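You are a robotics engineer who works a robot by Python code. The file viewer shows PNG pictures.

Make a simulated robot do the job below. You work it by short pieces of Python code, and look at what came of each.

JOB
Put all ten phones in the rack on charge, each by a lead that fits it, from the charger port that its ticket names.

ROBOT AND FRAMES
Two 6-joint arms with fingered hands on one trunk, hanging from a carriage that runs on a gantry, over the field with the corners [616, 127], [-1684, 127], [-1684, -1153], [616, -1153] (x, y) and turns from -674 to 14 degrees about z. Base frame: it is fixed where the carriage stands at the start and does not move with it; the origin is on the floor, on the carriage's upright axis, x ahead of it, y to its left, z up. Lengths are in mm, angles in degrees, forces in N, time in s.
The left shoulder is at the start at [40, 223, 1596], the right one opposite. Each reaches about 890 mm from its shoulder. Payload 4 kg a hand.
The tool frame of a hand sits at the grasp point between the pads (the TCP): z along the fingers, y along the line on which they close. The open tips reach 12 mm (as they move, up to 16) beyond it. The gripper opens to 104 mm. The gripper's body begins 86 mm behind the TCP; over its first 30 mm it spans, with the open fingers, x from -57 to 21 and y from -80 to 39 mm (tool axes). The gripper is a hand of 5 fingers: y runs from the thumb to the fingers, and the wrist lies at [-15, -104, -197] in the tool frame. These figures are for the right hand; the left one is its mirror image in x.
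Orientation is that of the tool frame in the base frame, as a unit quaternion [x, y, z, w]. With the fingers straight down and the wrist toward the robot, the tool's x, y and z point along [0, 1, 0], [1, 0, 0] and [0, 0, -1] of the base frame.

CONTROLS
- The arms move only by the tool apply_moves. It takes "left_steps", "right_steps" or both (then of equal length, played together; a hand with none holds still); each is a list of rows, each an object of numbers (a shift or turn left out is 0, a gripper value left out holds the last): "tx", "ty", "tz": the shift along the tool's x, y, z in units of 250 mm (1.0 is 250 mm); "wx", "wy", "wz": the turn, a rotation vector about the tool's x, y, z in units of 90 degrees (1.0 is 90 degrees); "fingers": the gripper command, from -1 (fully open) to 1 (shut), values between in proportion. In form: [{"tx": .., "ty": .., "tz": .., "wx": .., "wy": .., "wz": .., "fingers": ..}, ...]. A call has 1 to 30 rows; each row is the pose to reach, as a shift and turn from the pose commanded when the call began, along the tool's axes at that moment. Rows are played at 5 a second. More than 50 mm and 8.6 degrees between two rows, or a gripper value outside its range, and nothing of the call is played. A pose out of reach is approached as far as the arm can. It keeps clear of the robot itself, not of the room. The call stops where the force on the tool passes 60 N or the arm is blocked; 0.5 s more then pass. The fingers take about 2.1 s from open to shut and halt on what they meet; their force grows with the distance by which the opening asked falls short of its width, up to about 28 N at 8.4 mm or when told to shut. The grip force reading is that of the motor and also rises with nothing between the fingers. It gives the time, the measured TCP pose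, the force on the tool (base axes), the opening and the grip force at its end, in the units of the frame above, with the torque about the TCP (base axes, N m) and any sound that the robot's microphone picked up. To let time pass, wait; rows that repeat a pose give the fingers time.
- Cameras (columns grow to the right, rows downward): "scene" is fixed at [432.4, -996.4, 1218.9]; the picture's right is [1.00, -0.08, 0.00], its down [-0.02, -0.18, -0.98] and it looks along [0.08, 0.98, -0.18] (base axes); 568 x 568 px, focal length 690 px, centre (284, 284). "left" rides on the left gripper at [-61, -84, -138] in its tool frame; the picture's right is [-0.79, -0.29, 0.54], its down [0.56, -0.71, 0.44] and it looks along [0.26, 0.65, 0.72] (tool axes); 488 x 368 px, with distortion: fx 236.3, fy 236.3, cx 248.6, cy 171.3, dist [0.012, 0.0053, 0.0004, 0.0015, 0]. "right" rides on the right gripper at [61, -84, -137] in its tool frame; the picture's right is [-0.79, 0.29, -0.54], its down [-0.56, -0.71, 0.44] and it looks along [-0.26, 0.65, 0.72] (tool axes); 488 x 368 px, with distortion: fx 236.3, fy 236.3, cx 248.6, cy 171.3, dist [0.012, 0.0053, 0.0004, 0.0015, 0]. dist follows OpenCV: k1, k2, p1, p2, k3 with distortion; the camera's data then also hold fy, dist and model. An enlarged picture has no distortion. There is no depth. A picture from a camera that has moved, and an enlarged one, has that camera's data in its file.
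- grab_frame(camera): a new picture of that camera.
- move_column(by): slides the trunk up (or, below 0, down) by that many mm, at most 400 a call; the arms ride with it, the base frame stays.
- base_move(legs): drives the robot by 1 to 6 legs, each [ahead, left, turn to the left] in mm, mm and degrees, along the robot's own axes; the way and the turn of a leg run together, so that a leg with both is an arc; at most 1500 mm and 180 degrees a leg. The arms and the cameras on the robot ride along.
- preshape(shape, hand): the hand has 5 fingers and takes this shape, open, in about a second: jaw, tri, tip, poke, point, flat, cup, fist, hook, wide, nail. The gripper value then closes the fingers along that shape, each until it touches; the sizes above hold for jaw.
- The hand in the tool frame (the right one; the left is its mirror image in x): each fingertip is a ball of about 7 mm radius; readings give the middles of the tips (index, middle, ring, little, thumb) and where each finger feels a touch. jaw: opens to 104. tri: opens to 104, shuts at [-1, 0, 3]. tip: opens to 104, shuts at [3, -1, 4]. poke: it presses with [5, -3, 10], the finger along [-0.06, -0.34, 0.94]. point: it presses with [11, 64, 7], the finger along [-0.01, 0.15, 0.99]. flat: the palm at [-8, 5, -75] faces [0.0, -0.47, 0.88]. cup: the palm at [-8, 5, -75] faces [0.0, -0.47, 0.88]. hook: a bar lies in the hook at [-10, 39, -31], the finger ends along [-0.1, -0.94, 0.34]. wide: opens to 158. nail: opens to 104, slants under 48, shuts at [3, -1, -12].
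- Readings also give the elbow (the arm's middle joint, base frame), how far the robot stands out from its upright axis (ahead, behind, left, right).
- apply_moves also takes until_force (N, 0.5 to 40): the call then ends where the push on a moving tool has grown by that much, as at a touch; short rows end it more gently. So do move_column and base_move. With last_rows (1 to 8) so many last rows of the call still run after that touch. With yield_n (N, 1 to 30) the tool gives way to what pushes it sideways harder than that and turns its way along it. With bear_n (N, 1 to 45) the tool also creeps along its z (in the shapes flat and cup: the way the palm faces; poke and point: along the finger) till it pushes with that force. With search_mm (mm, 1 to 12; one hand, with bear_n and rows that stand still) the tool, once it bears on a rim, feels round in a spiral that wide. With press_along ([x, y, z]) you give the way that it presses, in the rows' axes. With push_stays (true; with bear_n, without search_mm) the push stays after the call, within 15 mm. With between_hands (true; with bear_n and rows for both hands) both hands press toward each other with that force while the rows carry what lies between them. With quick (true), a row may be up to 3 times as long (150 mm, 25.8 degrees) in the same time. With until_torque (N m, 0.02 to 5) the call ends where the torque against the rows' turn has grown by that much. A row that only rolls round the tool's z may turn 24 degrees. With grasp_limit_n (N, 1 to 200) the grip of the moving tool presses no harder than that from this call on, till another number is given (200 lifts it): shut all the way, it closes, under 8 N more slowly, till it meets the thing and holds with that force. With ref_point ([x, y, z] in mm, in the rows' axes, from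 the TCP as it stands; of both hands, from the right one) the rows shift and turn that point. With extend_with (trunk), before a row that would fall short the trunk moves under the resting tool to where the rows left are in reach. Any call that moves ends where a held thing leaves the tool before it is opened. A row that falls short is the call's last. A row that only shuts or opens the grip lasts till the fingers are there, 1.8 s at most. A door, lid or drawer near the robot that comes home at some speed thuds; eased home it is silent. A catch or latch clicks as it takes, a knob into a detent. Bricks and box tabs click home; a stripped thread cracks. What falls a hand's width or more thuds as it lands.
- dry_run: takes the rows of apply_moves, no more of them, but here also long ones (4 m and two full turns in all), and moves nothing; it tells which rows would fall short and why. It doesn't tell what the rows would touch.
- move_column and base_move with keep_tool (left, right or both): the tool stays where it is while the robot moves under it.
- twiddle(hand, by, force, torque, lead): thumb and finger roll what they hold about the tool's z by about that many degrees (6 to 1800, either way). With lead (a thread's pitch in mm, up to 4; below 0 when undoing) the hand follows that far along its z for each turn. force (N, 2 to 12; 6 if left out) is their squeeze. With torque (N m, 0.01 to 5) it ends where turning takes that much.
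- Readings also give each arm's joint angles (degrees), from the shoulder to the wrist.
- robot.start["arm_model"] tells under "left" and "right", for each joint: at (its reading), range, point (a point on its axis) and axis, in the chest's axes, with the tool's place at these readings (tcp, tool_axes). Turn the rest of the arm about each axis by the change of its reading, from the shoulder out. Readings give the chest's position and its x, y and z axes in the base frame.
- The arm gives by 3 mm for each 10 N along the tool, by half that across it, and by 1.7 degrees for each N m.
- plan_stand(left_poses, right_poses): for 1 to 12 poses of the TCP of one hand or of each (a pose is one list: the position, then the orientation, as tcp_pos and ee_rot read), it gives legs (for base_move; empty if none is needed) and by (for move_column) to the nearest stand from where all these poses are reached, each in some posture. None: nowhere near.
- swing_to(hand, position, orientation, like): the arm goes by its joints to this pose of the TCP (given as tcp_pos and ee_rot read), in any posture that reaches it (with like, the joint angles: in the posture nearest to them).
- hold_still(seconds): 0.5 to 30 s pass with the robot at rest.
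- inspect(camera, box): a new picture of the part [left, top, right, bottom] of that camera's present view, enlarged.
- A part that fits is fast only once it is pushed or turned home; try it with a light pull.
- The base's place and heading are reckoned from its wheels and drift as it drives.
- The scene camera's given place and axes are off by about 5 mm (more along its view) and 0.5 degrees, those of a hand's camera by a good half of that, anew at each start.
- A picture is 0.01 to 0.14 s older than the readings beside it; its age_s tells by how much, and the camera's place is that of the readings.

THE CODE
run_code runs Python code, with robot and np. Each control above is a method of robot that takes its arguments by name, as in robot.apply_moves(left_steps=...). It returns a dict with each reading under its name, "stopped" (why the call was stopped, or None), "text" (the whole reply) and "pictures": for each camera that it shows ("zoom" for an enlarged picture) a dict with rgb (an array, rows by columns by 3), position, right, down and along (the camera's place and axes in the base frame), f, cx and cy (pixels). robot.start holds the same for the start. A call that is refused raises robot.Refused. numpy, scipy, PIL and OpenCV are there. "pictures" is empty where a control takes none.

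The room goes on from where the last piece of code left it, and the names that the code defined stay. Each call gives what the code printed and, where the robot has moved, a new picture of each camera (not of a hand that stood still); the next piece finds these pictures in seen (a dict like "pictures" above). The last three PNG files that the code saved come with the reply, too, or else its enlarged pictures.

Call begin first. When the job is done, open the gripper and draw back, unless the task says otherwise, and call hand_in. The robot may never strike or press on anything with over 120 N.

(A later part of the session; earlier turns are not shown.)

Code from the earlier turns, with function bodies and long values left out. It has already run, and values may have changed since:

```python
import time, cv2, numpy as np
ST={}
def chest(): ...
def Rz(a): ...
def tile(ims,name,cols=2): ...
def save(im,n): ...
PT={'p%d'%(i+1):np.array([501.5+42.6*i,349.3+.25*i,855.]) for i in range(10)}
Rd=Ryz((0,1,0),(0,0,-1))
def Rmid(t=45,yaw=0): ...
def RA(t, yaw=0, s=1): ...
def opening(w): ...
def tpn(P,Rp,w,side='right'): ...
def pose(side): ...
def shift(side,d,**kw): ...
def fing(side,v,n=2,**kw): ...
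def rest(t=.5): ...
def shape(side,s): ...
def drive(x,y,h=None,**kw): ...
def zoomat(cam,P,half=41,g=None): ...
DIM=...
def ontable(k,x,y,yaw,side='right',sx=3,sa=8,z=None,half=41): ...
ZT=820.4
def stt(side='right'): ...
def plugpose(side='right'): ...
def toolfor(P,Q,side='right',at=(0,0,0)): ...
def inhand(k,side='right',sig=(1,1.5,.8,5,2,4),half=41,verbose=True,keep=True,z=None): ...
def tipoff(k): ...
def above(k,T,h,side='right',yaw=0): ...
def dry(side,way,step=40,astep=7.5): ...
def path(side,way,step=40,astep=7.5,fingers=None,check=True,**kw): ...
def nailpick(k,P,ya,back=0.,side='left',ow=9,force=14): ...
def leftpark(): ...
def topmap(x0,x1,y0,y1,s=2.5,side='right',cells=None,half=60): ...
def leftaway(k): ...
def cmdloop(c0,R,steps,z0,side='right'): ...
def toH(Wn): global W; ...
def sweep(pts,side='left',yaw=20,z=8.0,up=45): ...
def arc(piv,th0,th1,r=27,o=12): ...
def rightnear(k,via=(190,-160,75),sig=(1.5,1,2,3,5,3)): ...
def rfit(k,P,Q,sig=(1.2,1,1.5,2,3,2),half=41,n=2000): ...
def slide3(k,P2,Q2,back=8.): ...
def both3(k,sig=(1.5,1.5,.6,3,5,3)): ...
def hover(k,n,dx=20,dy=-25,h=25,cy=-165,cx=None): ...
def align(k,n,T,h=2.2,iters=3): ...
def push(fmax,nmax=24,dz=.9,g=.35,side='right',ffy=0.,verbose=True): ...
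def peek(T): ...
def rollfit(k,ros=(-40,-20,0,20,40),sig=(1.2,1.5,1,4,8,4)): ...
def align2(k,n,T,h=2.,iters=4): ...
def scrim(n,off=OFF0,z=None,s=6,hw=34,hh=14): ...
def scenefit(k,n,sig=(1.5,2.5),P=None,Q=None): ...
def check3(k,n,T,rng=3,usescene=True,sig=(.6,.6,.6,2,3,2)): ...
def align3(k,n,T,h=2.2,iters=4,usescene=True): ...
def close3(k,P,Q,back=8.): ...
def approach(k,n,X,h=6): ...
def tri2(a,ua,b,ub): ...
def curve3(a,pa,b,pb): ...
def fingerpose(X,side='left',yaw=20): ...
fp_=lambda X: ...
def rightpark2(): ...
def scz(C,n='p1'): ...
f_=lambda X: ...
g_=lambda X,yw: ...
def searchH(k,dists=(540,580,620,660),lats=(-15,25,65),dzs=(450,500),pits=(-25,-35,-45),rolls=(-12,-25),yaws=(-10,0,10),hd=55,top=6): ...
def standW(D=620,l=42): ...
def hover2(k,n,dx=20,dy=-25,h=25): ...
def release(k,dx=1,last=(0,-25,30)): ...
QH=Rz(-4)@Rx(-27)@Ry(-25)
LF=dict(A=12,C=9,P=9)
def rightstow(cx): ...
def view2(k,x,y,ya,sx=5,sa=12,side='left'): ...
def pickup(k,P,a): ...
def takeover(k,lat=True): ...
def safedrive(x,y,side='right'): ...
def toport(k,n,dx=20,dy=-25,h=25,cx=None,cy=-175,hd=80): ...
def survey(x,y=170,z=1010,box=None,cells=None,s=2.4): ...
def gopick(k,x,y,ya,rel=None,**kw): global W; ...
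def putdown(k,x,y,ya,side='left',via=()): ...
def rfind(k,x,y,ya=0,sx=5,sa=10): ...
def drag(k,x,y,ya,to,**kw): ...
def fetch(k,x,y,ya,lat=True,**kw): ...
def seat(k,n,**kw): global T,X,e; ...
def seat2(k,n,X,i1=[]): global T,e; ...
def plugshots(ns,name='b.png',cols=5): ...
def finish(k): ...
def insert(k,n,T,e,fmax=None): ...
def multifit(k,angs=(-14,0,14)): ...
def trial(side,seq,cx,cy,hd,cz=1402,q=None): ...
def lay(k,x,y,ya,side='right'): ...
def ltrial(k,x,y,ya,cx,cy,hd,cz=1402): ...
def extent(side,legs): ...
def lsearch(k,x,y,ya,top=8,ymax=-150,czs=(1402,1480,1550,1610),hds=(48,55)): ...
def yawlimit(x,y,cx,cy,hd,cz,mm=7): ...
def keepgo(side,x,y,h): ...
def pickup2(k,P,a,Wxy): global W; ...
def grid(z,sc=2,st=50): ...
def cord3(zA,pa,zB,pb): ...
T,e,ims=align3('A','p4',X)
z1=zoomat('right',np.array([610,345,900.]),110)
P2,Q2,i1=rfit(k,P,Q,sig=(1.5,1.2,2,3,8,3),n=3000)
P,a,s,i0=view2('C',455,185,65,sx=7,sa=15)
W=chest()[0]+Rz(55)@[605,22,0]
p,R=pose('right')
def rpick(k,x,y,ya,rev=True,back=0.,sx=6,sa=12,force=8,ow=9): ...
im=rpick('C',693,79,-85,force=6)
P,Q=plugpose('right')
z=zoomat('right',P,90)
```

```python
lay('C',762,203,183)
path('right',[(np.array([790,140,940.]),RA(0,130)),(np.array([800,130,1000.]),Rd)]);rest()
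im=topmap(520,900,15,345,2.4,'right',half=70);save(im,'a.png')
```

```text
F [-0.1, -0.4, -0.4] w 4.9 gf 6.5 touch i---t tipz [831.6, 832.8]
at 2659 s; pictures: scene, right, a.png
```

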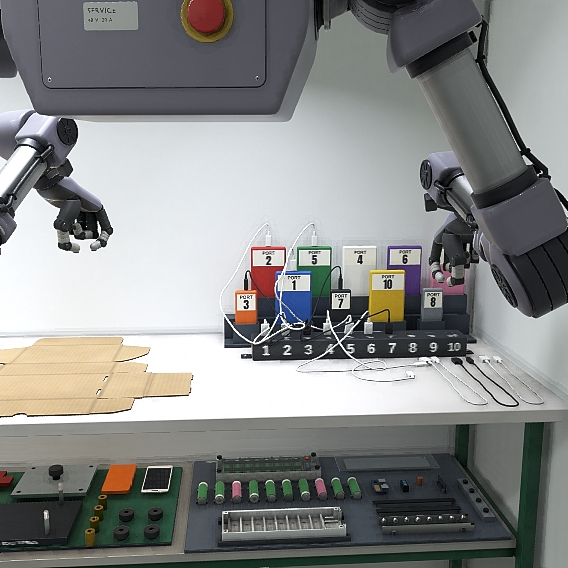

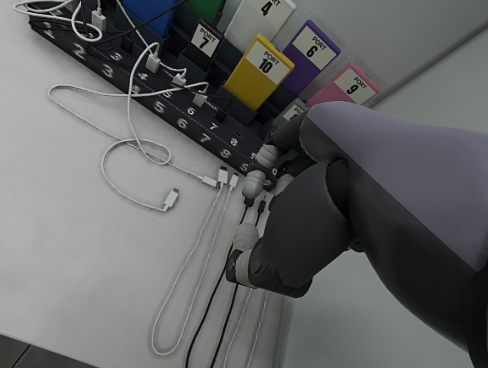

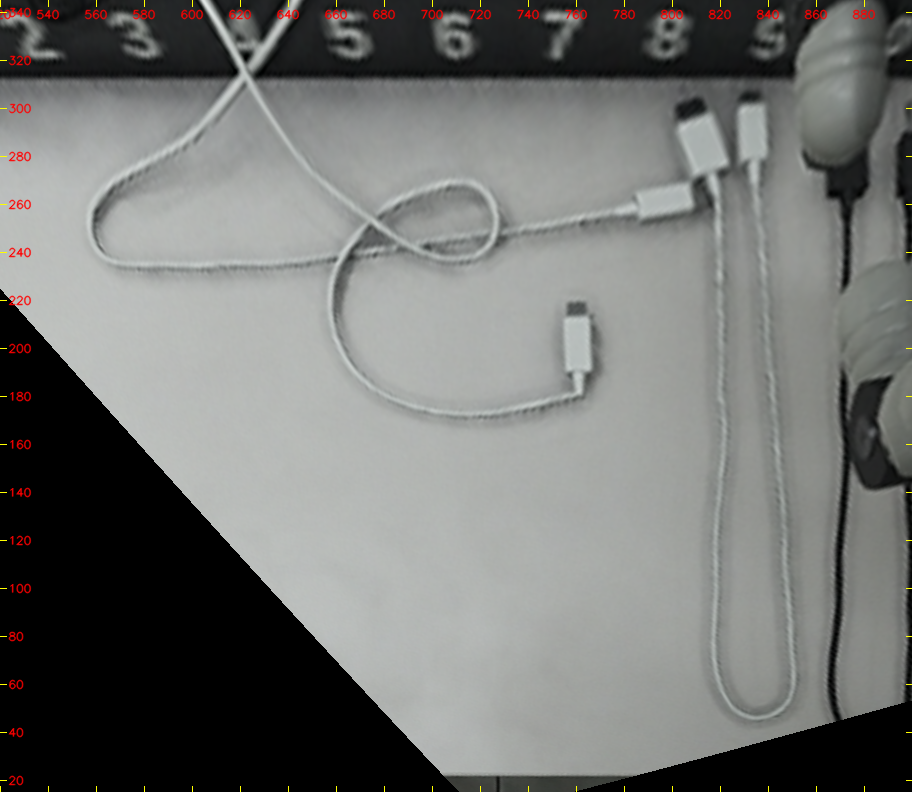

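```python
def pickup3(k,P,a,back=-7.):
    vx=min(170,885-W[0]);path('right',[(W+(vx,-170,80),Rz(-15+(170-vx)*.2)@Rmid(35))])
    nailpick(k,P,a,back=back,force=LF[k])
    P,Q=plugpose('left')
    path('left',[toolfor(P+[0,-12,45],Q,'left'),toolfor(W,QH,'left')],step=25);rest();stt('left')
    z,im=inhand(k,'left',sig=(1,1.5,.8,5,1.2,4));return z['score'],im
P,a,s,i0=gopick('C',761,202,2,rel=(605,90))
assert s>.5
s,i1=pickup3('C',P,a)
ims=takeover('C',True);tile([i1]+ims,'a.png',2)
```

```text
Traceback (most recent call last):
  File "code290", line 7, in <module>
    P,a,s,i0=gopick('C',761,202,2,rel=(605,90))
             ~~~~~~^^^^^^^^^^^^^^^^^^^^^^^^^^^^
  File "code217", line 8, in gopick
    path('left',[tpn(np.array([x-20,y-15,ZT+115]),RA(0,min(max(ya,0),10)),DIM[k]['w'],'left')])
    ~~~~^^^^^^^^^^^^^^^^^^^^^^^^^^^^^^^^^^^^^^^^^^^^^^^^^^^^^^^^^^^^^^^^^^^^^^^^^^^^^^^^^^^^^^^
  File "code61", line 6, in path
    if 'every row is in reach' not in r['text']: raise RuntimeError('dry: '+r['text'].split('\n')[0][:200])
                                                 ^^^^^^^^^^^^^^^^^^^^^^^^^^^^^^^^^^^^^^^^^^^^^^^^^^^^^^^^^^
RuntimeError: dry: left hand would fall short: row 6, 7 (row 6: the arm would meet the robot's body; short by 14.0 mm and 1.0 degrees; another posture of the arm reaches the last pose; with extend_with the robot looks f
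at 2665 s; pictures: scene, right, left
```

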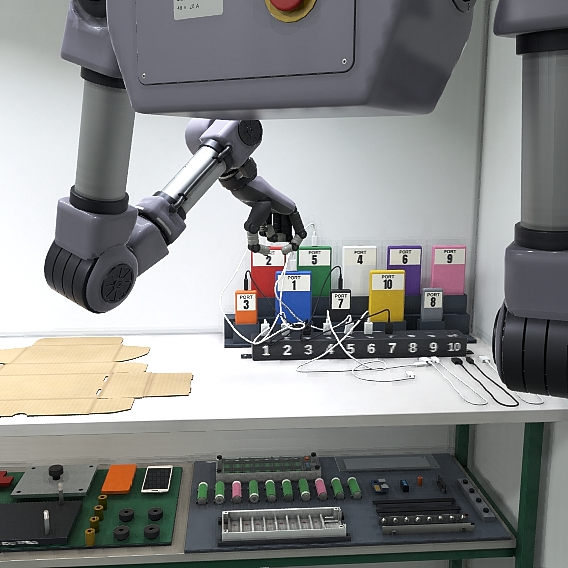

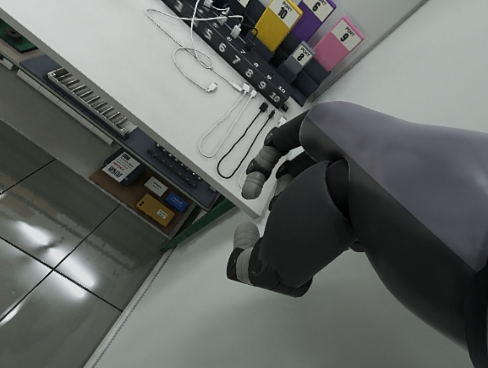

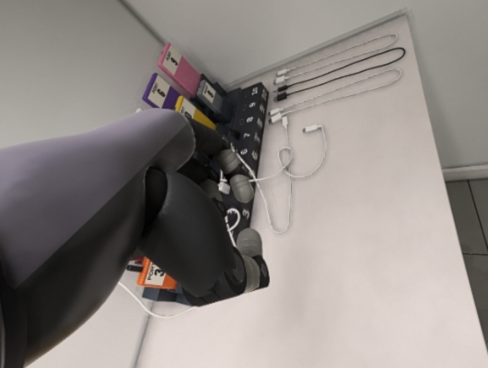

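```python
w=DIM['C']['w']
for ya in(2,-3,-8):
    way=[tpn(np.array([740,190,ZT+95]),RA(0,-14),w,'left'),tpn(np.array([761,202,ZT+52])+Rz(ya)@[12,18,0],RA(0,ya),w,'left'),tpn((761,209,ZT+34),RA(0,ya),w,'left'),tpn((761,209,ZT+5),RA(0,ya),w,'left'),tpn((761,197,ZT+68),RA(0,ya),w,'left')]
    print(ya,dry('left',way)['text'].split('\n')[0][:160])
```

```text
2 every row is in reach
-3 every row is in reach
-8 every row is in reach
at 2665 s; pictures: scene
```

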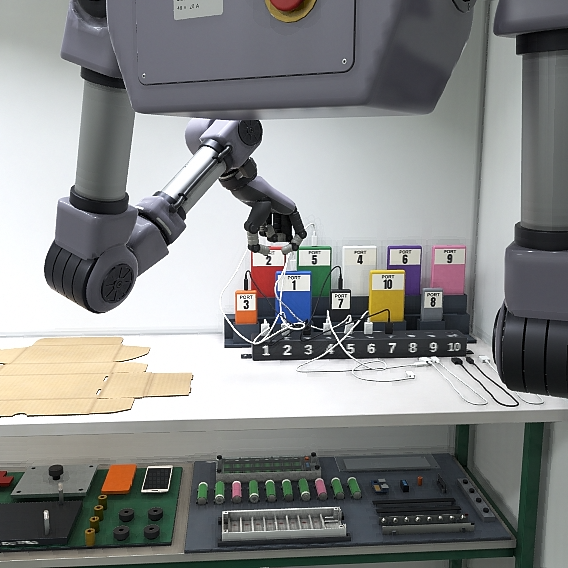

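```python
path('left',[tpn(np.array([660,150,ZT+140]),RA(0,-18),w,'left'),tpn(np.array([740,190,ZT+95]),RA(0,-14),w,'left')])
P,a,s,i0=view2('C',761,202,2);assert s>.5;print(W)
s,i1=pickup3('C',P,a)
ims=takeover('C',True);tile([i1]+ims,'a.png',2)
```

```text
C [761.7 201.2 823.7] 2.3 0.73
[817.49 161.81 942.9 ]
F [0.3, 0.1, 0.1] w 20.8 gf 0.1 touch None tipz [828.7, 828.5]
F [0.3, 0.4, 3.3] w 7.7 gf 5.1 touch i---t tipz [826.6, 827.6]
F [-0.4, -1.0, -0.6] w 6.1 gf 9.2 touch i---t tipz [841.8, 841.4]
F [0.7, 0.0, 0.3] w 5.2 gf 8.9 touch i---t tipz [948.1, 938.0]
fit 0.38 moved [-1.39 -0.29 -0.83 -0.83  0.56 -2.34] sd [0.3 0.3 0.6 0.6 1.1 0.3] tips in plug [12.5  6.2  5.2] [-9.6  8.5  4.6]
R 0.54 [ 0.81  0.42 -1.84  2.86 -2.19 -0.34] rtips [[42.9, -22.4, 17.6], [38.0, -23.0, -15.5]]
R 0.51 [ 1.52  0.88 -0.61  0.04 -0.62  0.24] rtips [[0.2, -9.6, 17.2], [-3.8, -8.6, -16.0]]
F [0.6, -0.7, 0.8] w 1.2 gf 13.2 touch i---t tipz [949.0, 935.6]
[[0.1, -8.1, 6.7], [1.2, -7.1, -10.1]]
L 0.52 [-0.35 -0.53 -0.43 -1.75 -2.23  6.33] R 0.57 [ 0.31 -0.02  0.61  1.15 -0.3  -1.96] rtips [[-0.9, -7.5, 7.2], [-0.2, -7.2, -8.5]]
at 2694 s; pictures: scene, right, left, a.png
```

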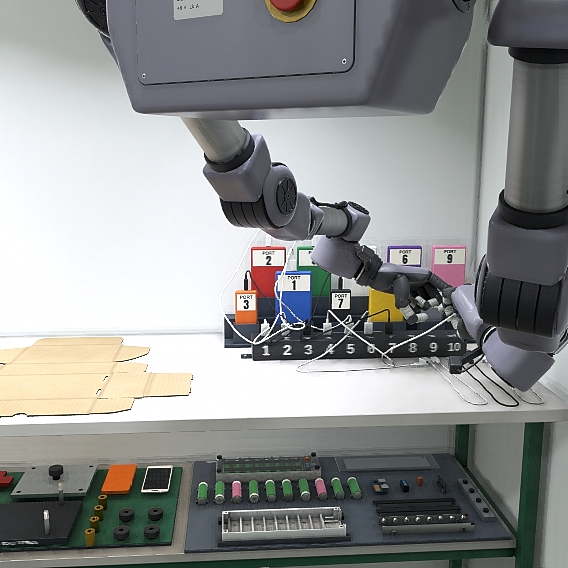

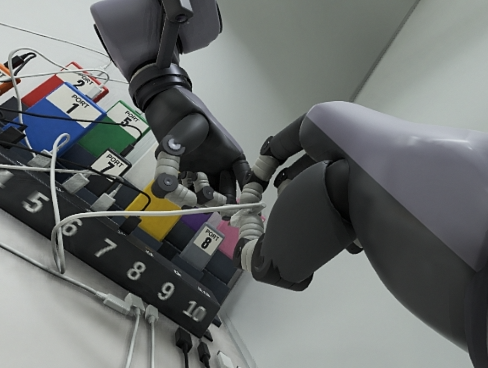

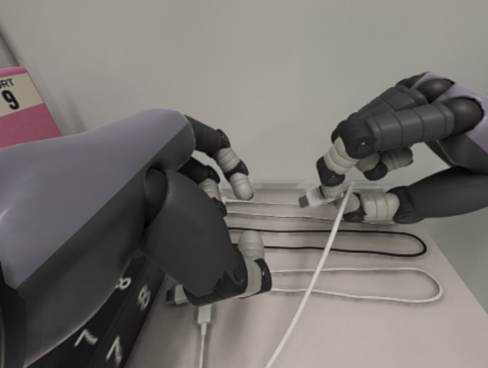

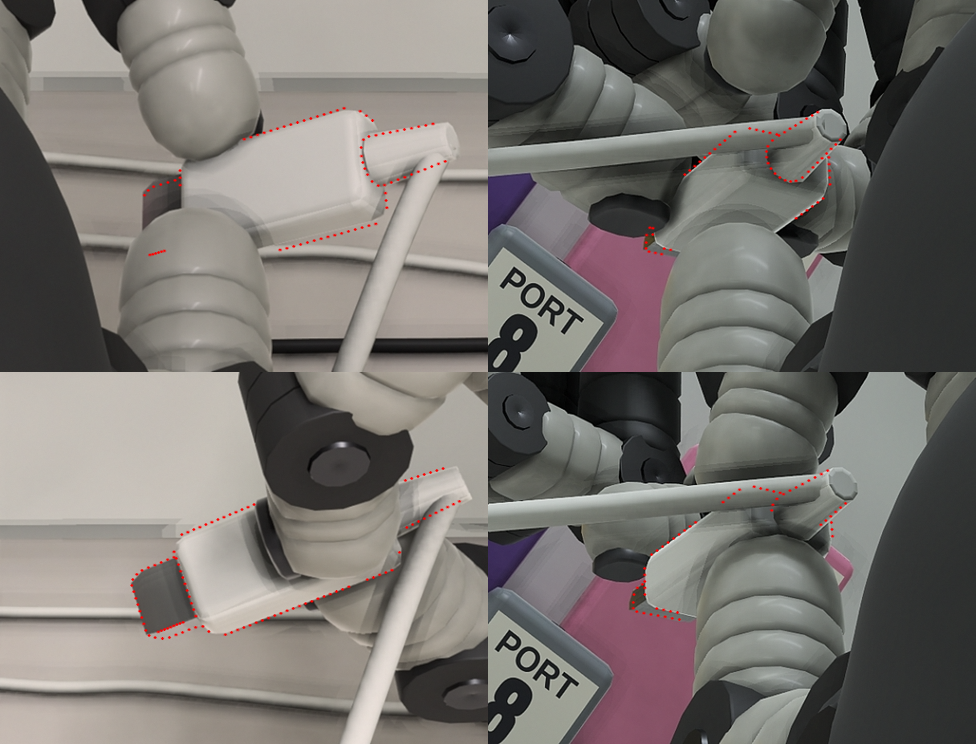

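```python
print(PT['f4'])
X,s,i1=toport('C','f4')
tile(i1,'a.png',2)
```

```text
[ 716.  486. 1023.]
F [0.0, 1.1, -0.2] w 0.6 gf 12.6 touch i---t tipz [1073.2, 1074.4]
fit 0.47 moved [ 0.47 -0.12 -0.03  1.06 -7.39 -1.55] sd [0.3 0.5 0.3 0.3 1.3 0.6] tips in plug [-0.3 -7.3  7.4] [ 0.8 -8.7 -8.7]
[ 716.55  486.1  1023.  ] 0.97 [0.55 0.1  0.  ] [39.4, -3.6, 0.0, 72.7, -9.5, -72.4, 11.8]
at 2720 s; pictures: scene, right, left, a.png
```

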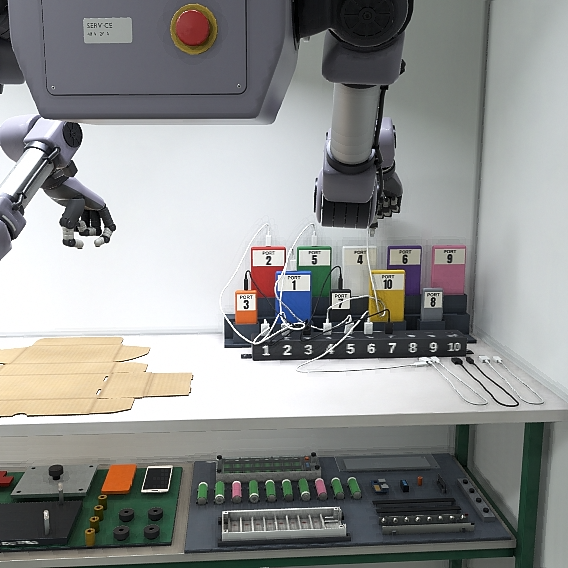

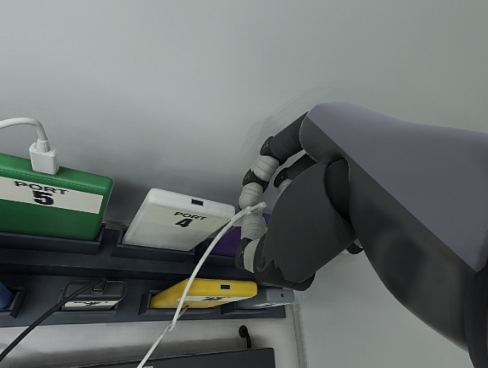

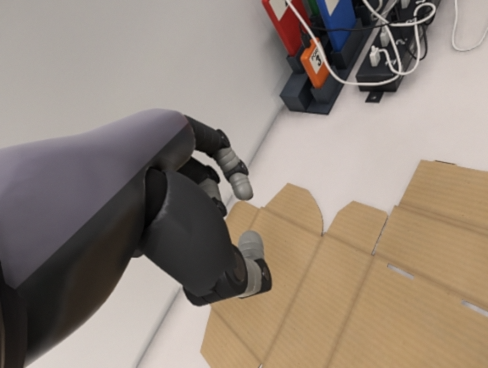

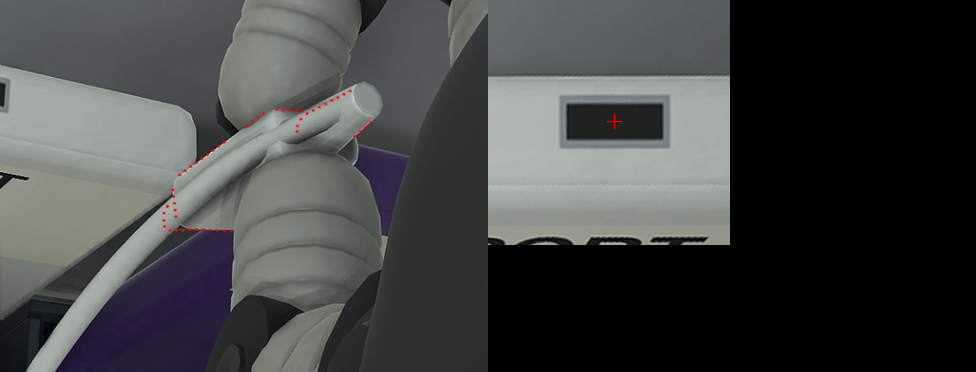

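```python
r=path('right',[above('C',X,20),above('C',X,12)],step=5,until_force=3);rest();stt('right')
z,im=inhand('C',sig=(.5,.5,.5,2,3,2),keep=False);es,ss,ims=scenefit('C','f4')
z2=zoomat('scene',X+[0,0,-10],60)
tile([im,ims,z2['rgb']],'a.png',3)
```

```text
F [-0.2, 0.2, 0.8] w 0.6 gf 13.2 touch i---t tipz [1060.9, 1062.3]
fit 0.58 moved [-0.03  0.01  0.1   0.12 -2.7   0.08] sd [0.3 0.4 0.2 0.3 1.2 0.5] tips in plug [ 0.1 -7.3  7.3] [ 0.4 -8.7 -8.8]
scene 0.59 dx 1.9 h 11.1 est h 12.6 tilt y 0.1
at 2723 s; pictures: scene, right, a.png
```

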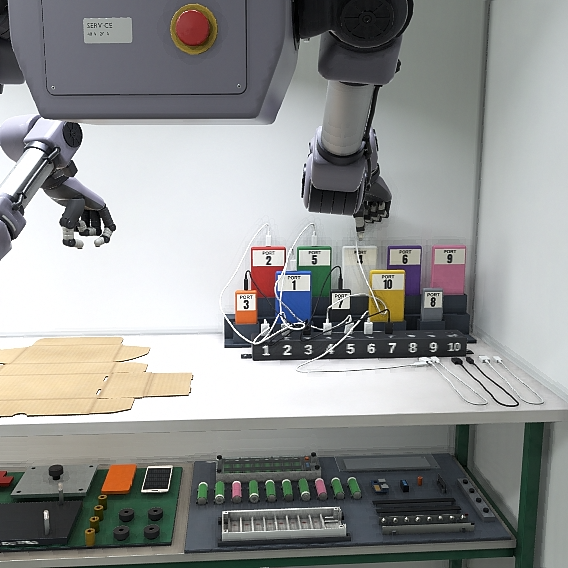

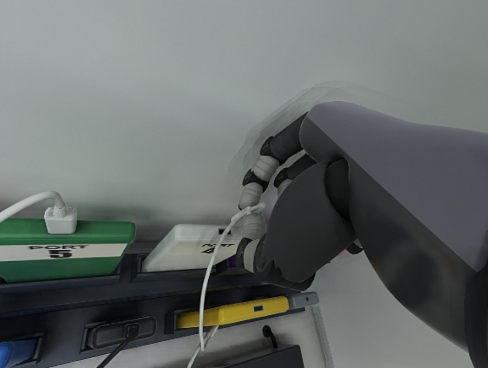

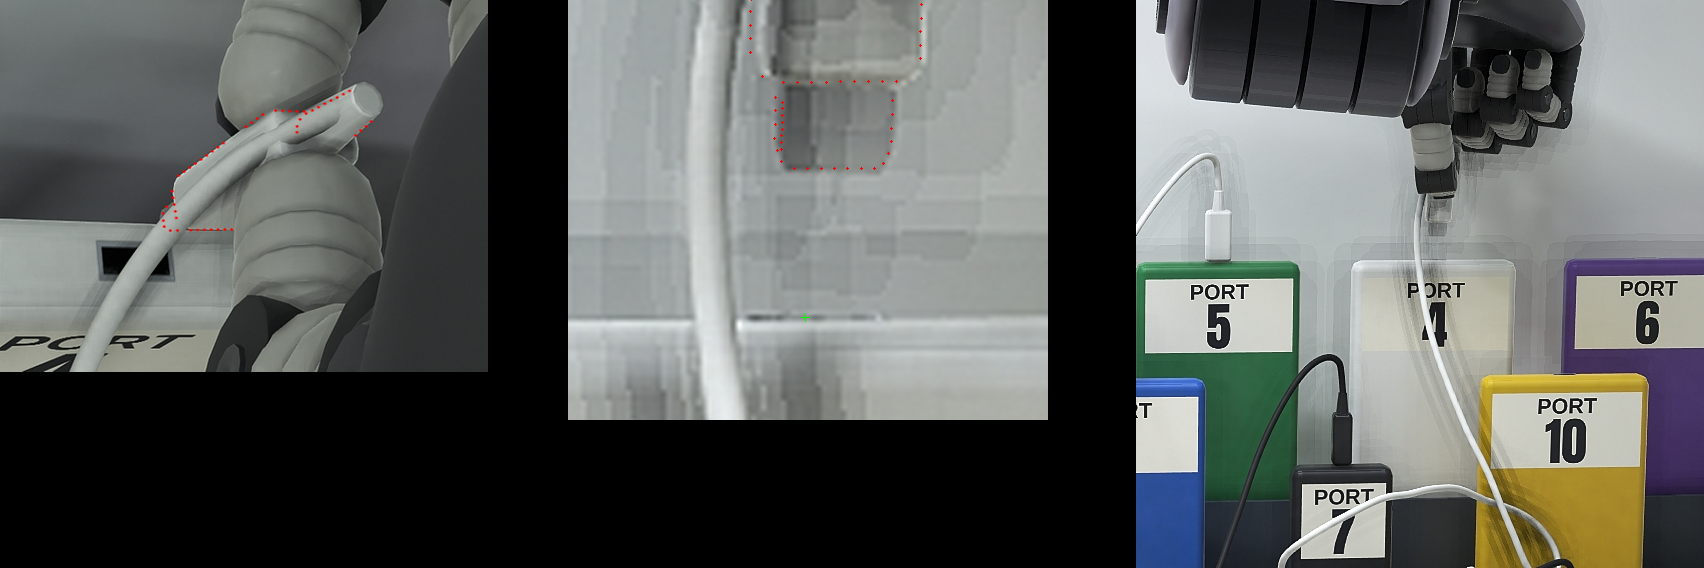

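```python
T,e,ims=align3('C','f4',X,iters=5);tile(ims,'a.png',2)
```

```text
scene 0.59 dx 1.8 h 11.1 est h 12.6 tilt y -1.0
  hand: plug 0.59 rim 0.45 vis 1.00 T-PT [-0.6 -0.9  1.5] e [ 1.6  1.5 11.1] tilt [ 0.3 -0.   2.8]
scene 0.67 dx -0.5 h 1.3 est h 3.9 tilt y 1.4
  hand: plug 0.60 rim 0.30 vis 0.38 T-PT [ 1.9 -1.9  2.6] e [-3.   1.2  1.3] tilt [0.1 0.4 0.2]
at 2725 s; pictures: scene, right, a.png
```

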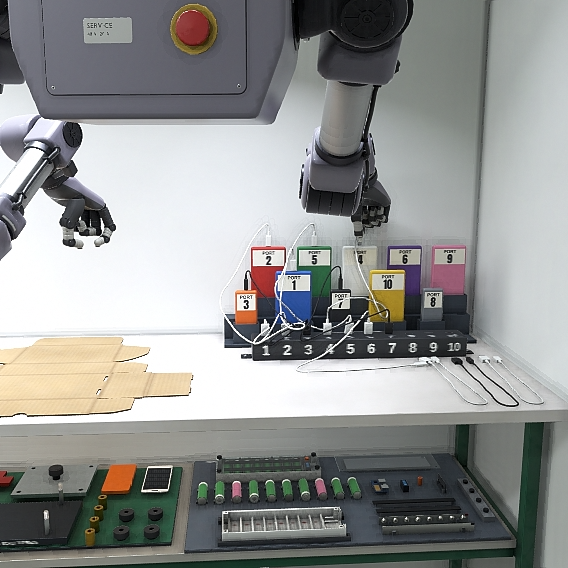

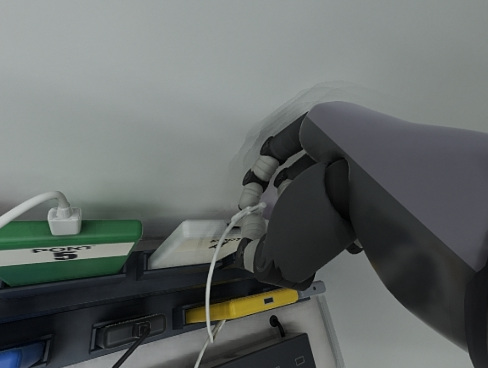

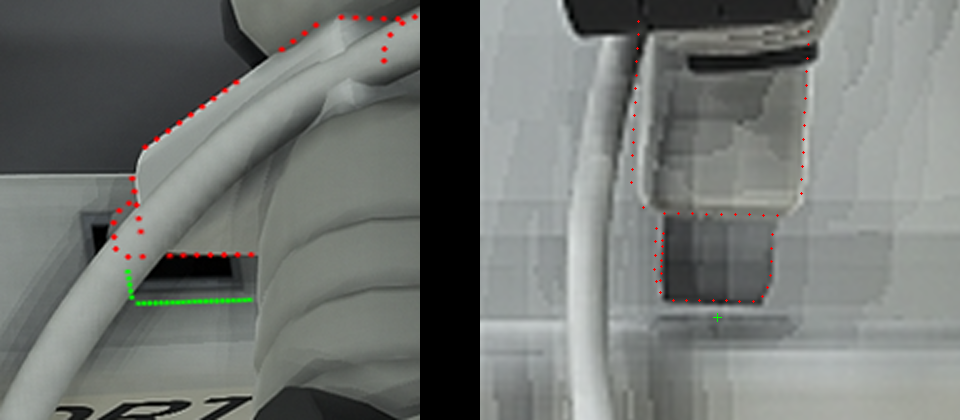

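```python
P,Q=plugpose();tip=P+Q@tipoff('C');print(tip.round(1))
e=np.array([-.7,.2,2.0]);T=tip-e
ok,i2=insert('C','f4',T,e);tile(i2,'a.png',2);print(ok)
```

```text
[ 715.   485.3 1026.9]
scene 0.66 dx 0.0 h -1.8 est h -4.6 tilt y 2.0
   >> heard: snap
0.9/0.4:(1,-0,8.1) 1.8/0.2:(-0,-0,7.8) 2.7/0.6:(-0,0,8.6) 3.6/0.8:(0,-1,9.3) 4.5/0.9:(0,-0,9.2) 5.4/1.3:(1,-0,10.0) 6.3/4.3:(1,0,8.3) | lat [ 0.1 -0.1] gf 13.1
True
at 2739 s; pictures: scene, right, a.png
```

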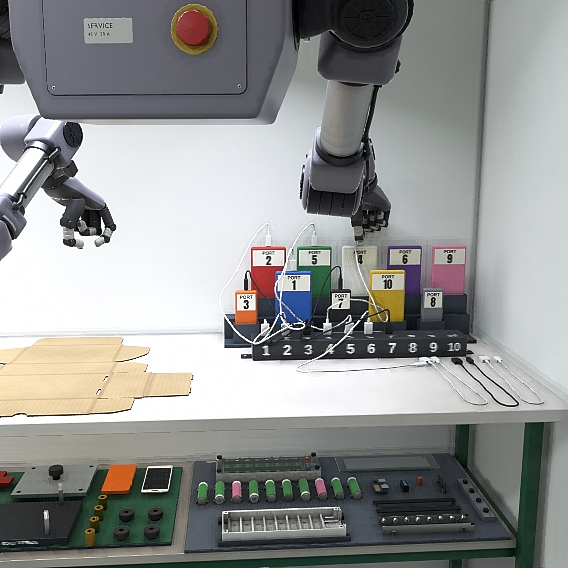

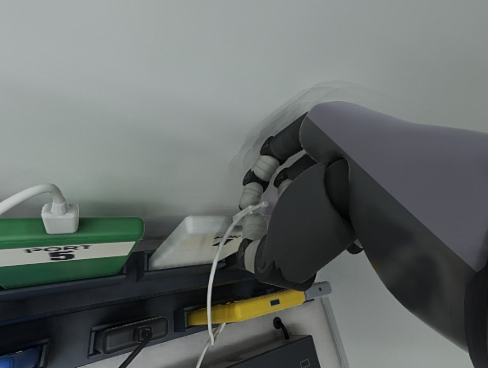

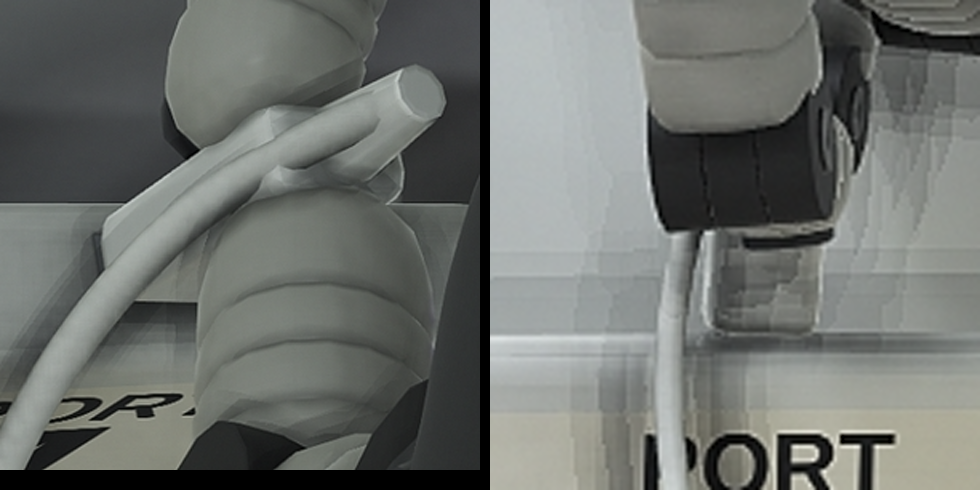

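```python
release('C',dx=1,last=(5,-20,30))
im=survey(830,110,1040,box=(540,980,15,345),s=2.2)
z1=zoomat('right',np.array([760,400,930.]),130);z2=zoomat('scene',np.array([740,380,950.]),130)
save(im,'a.png');tile([z1['rgb'],z2['rgb']],'b.png',2)
```

```text
F [-1.2, -0.1, 5.9] w 1.9 gf 12.8 touch i---t tipz [1041.3, 1041.3]
F [0.1, 0.4, -0.7] w 14.3 gf 0.1 touch None tipz [1089.8, 1089.3]
Traceback (most recent call last):
  File "code297", line 2, in <module>
    im=survey(830,110,1040,box=(540,980,15,345),s=2.2)
  File "code211", line 4, in survey
    cp=chest()[0];path('right',[(np.array([cp[0]+400,y,max(z,p[2]-30)]),Rd)])
                  ~~~~^^^^^^^^^^^^^^^^^^^^^^^^^^^^^^^^^^^^^^^^^^^^^^^^^^^^^^^
  File "code61", line 6, in path
    if 'every row is in reach' not in r['text']: raise RuntimeError('dry: '+r['text'].split('\n')[0][:200])
                                                 ^^^^^^^^^^^^^^^^^^^^^^^^^^^^^^^^^^^^^^^^^^^^^^^^^^^^^^^^^^
RuntimeError: dry: right hand would fall short: row 5 (row 5: the arm can't take that pose from this posture; short by 5.0 mm and 1.0 degrees; another posture of the arm reaches the last pose; with extend_with the robot
at 2749 s; pictures: scene, right
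```

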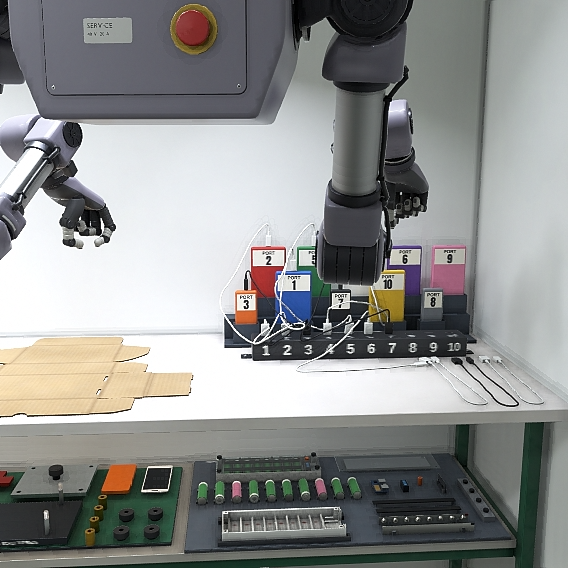

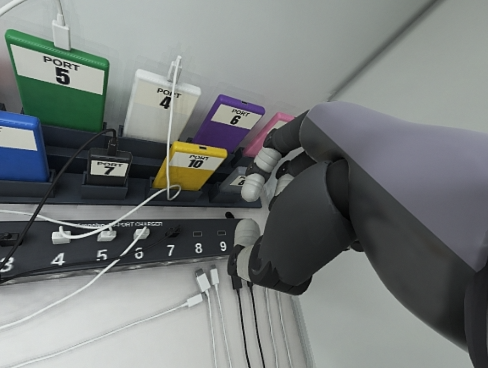

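```python
path('right',[(np.array([765,190,1040.]),Rd),(np.array([765,140,1000.]),Rd)])
im=survey(850,130,1000,box=(540,980,15,345),s=2.2)
z1=zoomat('right',np.array([760,400,930.]),110);z2=zoomat('scene',np.array([740,380,950.]),130)
save(im,'a.png');tile([z1['rgb'],z2['rgb']],'b.png',2)
```

```text
at 2756 s; pictures: scene, right, left, a.png, b.png
```

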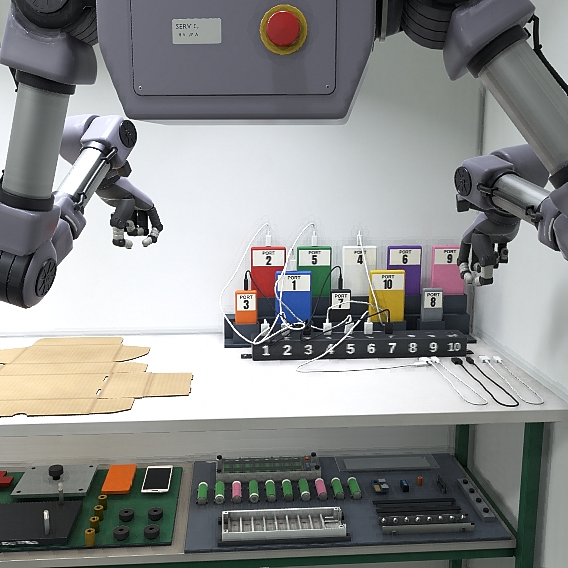

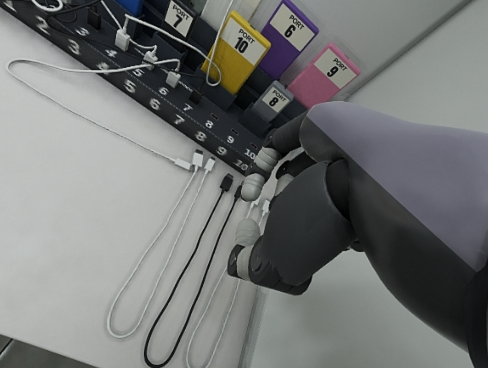

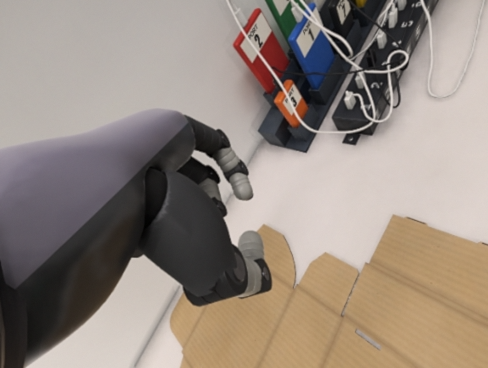

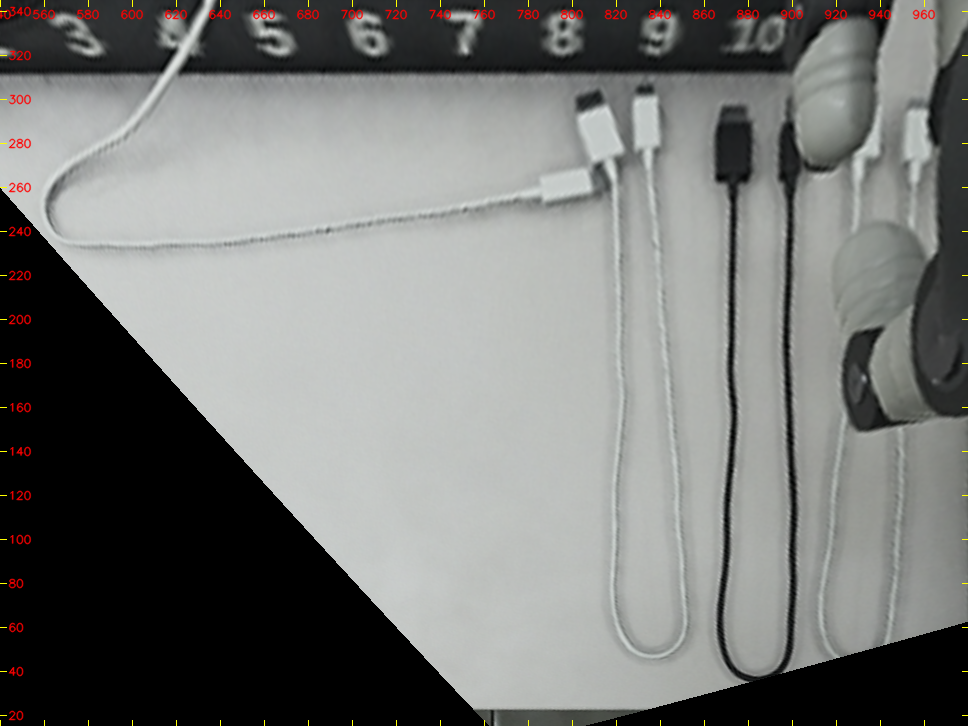

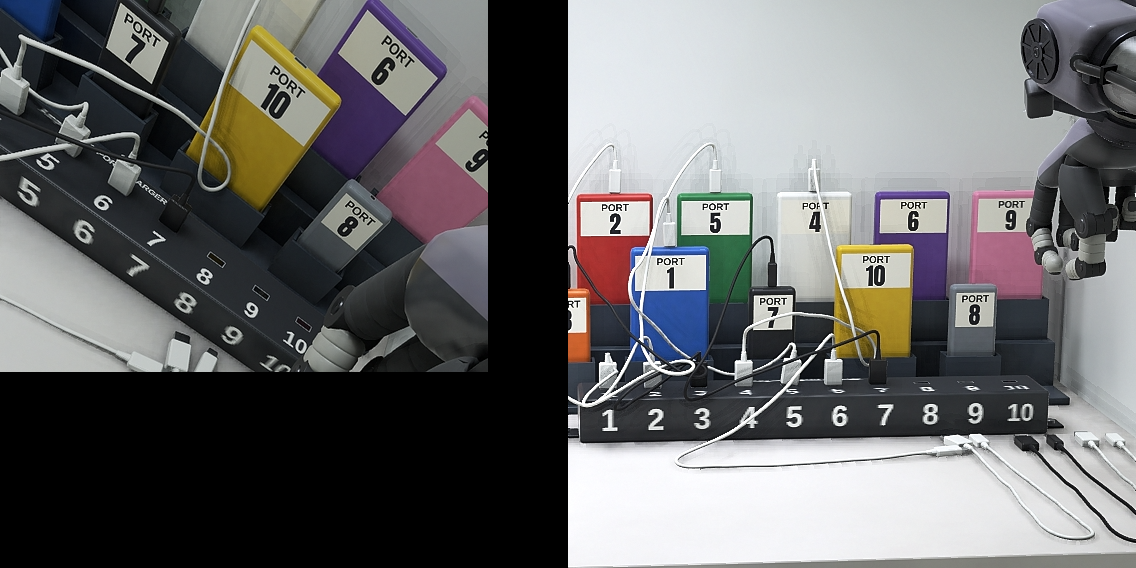

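```python
drive(380,-185,80)
path('right',[(np.array([800,150,940.]),Rd)])
i1=drag('C',797,261,-82,[(757,272)])
i2=drag('A',813,285,18,[(812,245),(775,212),(690,190)])
shift('right',[0,0,40]);path('right',[(np.array([740,120,960.]),Rd),(np.array([790,130,1000.]),Rd)]);rest()
im=topmap(540,920,0,345,2.4,'right',half=70);save(im,'a.png')
```

```text
C [796.9 260.8 823.6] -78.8 0.72
F [0.2, -0.1, 1.3] w 0.0 gf 0.1 touch i---- tipz [831.3, 858.3]
F [0.8, -0.8, 1.8] w 96.0 gf 0.0 touch i---- tipz [830.7, 857.6]
A [813.4 281.9 824.5] 17.5 0.81
F [-0.3, -0.2, 1.1] w 96.2 gf 0.0 touch i---- tipz [833.6, 860.2]
F [-0.4, 0.1, -0.1] w 0.0 gf 0.0 touch None tipz [828.3, 854.9]
at 2788 s; pictures: scene, right, left, a.png
```

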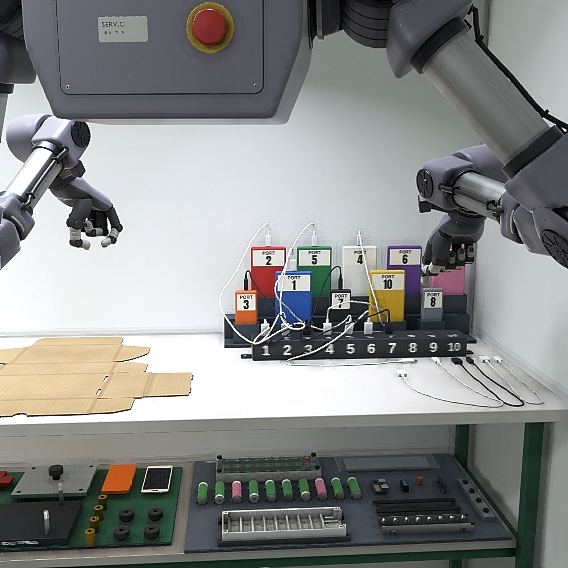

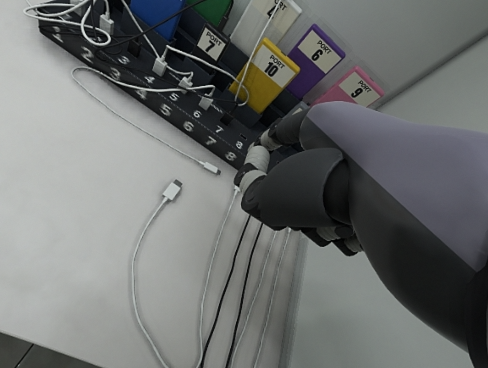

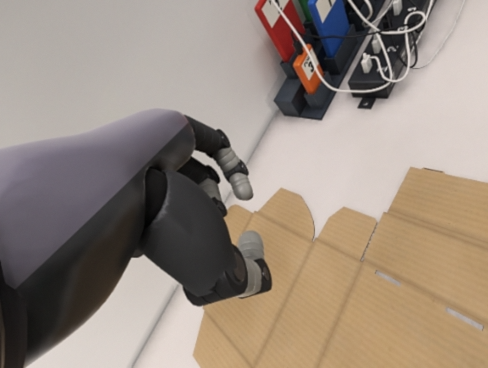

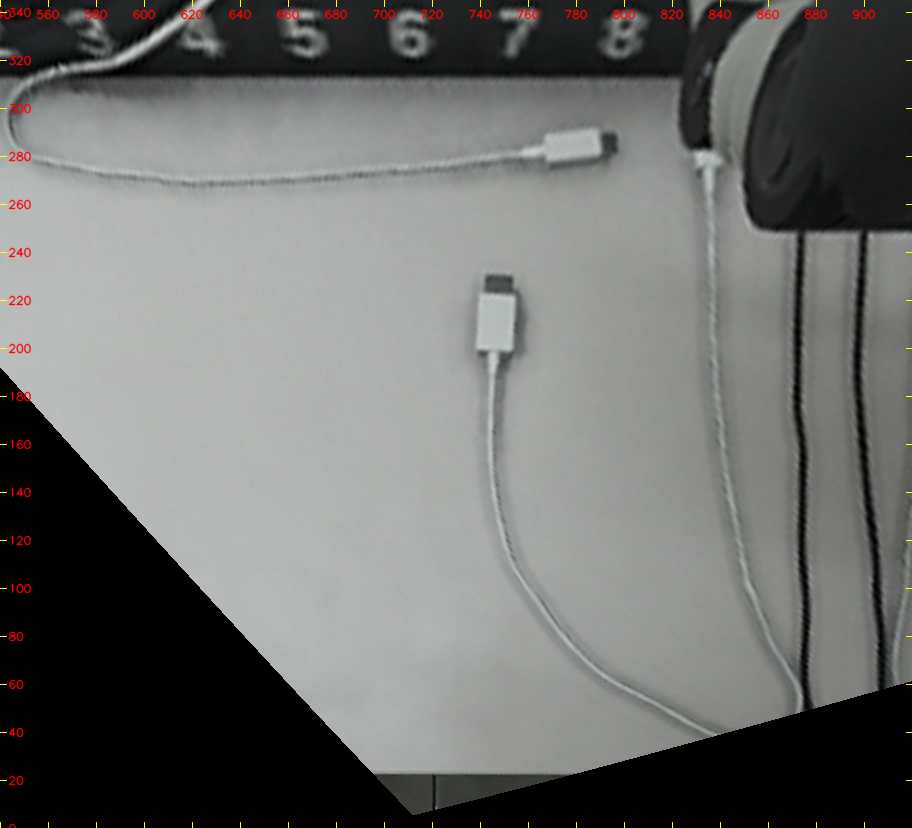

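```python
path('right',[(np.array([760,120,950.]),Rd)])
i1=drag('A',747,211,-3,[(700,215),(655,205)])
i2=drag('C',834,285,0,[(825,255),(780,228),(720,222)])
shift('right',[0,0,40]);path('right',[(np.array([740,120,960.]),Rd),(np.array([790,130,1000.]),Rd)]);rest()
im=topmap(540,920,0,345,2.4,'right',half=70);save(im,'a.png')
```

```text
A [747.2 207.7 824.4] -3.3 0.82
F [1.1, -0.2, 0.4] w 96.3 gf 0.1 touch i---- tipz [834.6, 861.3]
F [0.0, 1.5, 3.2] w 96.3 gf 0.0 touch i---- tipz [834.5, 861.0]
C [835.1 285.7 823.7] 3.7 0.83
F [-0.3, -0.1, 1.5] w 0.0 gf 0.0 touch i---- tipz [831.8, 858.6]
F [-0.7, -0.7, -0.1] w 95.9 gf 0.1 touch i---- tipz [825.2, 851.8]
at 2819 s; pictures: scene, right, a.png
```

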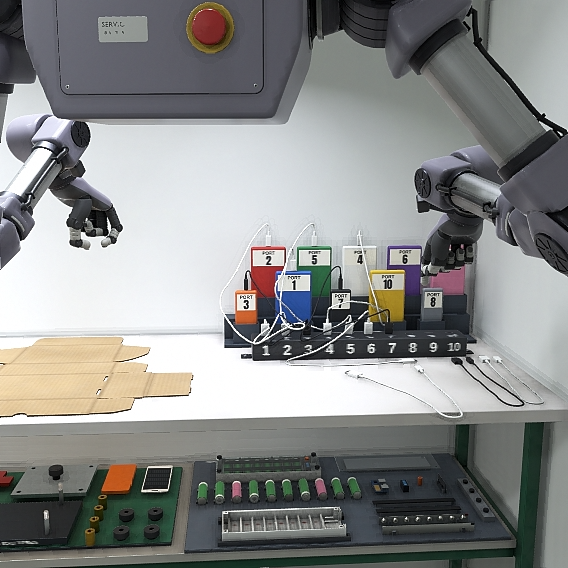

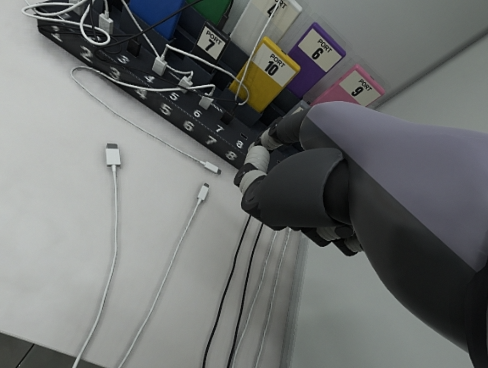

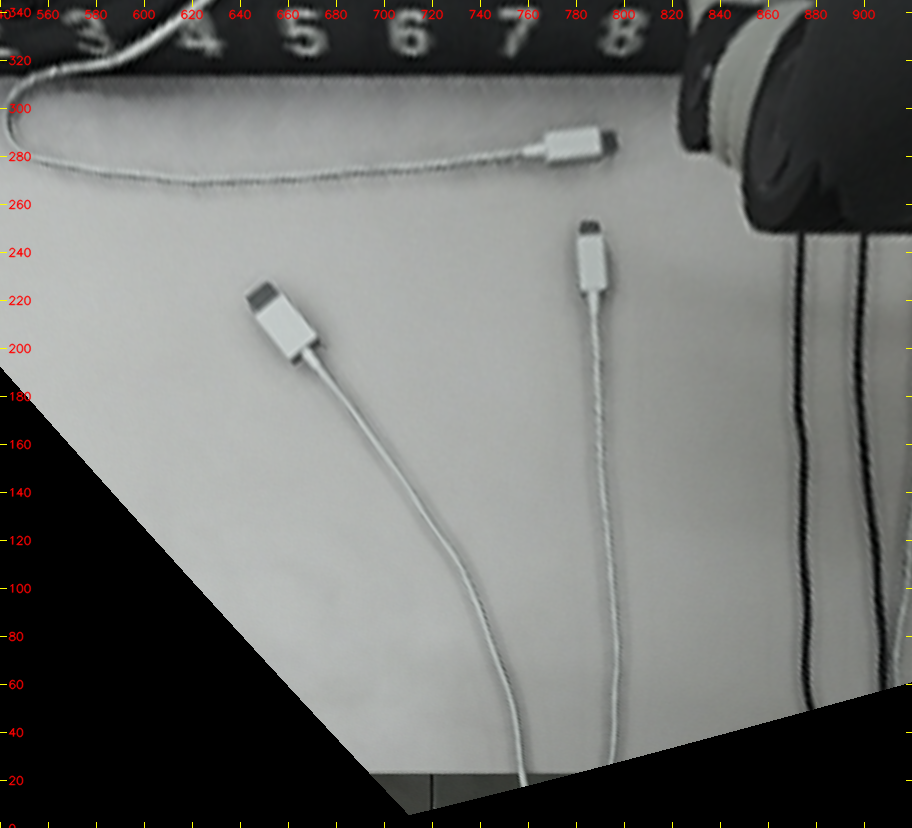

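```python
path('right',[(np.array([790,130,950.]),Rd)])
i2=drag('C',787,235,3,[(738,232)])
P,a,s,im=rfind('C',738,232,10,sx=12,sa=12);save(im,'a.png')
```

```text
C [785.8 231.9 823.6] 3.0 0.81
F [0.3, -0.2, 2.4] w 0.2 gf 0.0 touch i---- tipz [832.9, 859.7]
F [0.6, -0.7, 2.7] w 0.2 gf 0.0 touch i---- tipz [831.5, 858.2]
C [737.8 235.7 823.7] 14.0 0.77
at 2834 s; pictures: scene, right, a.png
```

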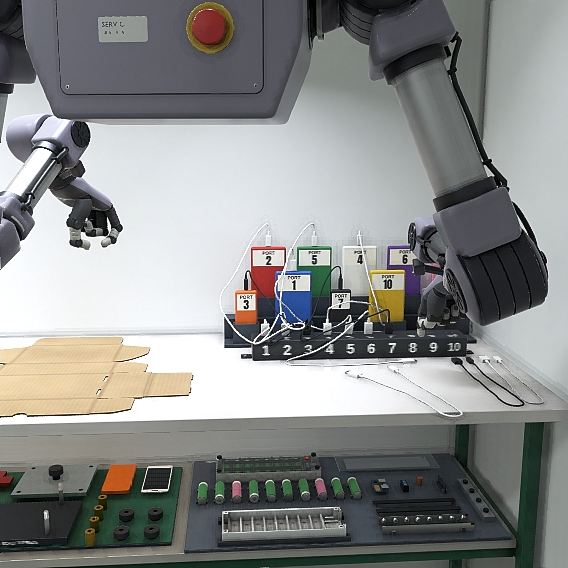

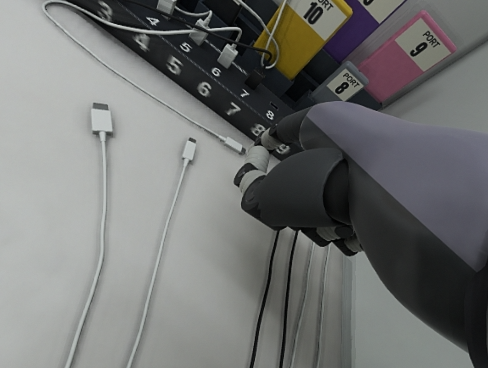

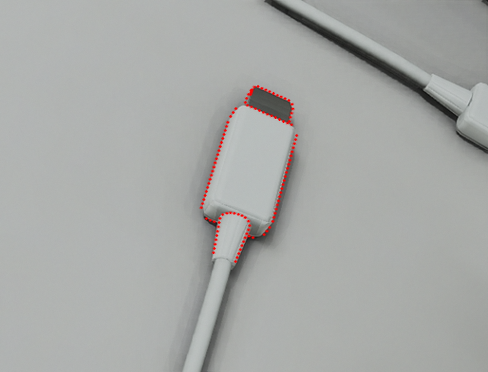

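```python
def gopick3(k,x,y,ya,rel=None,**kw):
    global W
    rel=rel or (600-.3*max(ya,0),100+2.8*max(ya,0));w=DIM[k]['w']
    c=np.array([x,y,0])-Rz(55)@[rel[0],rel[1],0];assert c[0]<497,c
    rightstow(max(c[0],chest()[0][0]-130));drive(c[0],c[1],55)
    W=chest()[0]+Rz(55)@[605,22,0];W[2]=chest()[0][2]-460
    pre=[tpn(np.array([x-100,y-70,ZT+140]),RA(0,min(ya,10)-22),w,'left'),tpn(np.array([x-20,y-15,ZT+95]),RA(0,min(ya,15)-14),w,'left')]
    way=pre+[tpn(np.array([x,y,ZT+52])+Rz(ya)@[12,18,0],RA(0,ya),w,'left'),tpn((x,y+7,ZT+34),RA(0,ya),w,'left'),tpn((x,y+7,ZT+5),RA(0,ya),w,'left'),tpn((x,y-5,ZT+68),RA(0,ya),w,'left')]
    t=dry('left',way)['text'].split('\n')[0][:200];print(t)
    assert 'every row' in t
    path('left',pre)
    return view2(k,x,y,ya,**kw)
P,a,s,i0=gopick3('C',738,236,14,rel=(603,126));save(i0,'a.png')
```

```text
every row is in reach
C [737.3 237.1 823.7] 14.5 0.76
at 2849 s; pictures: scene, right, left, a.png
```

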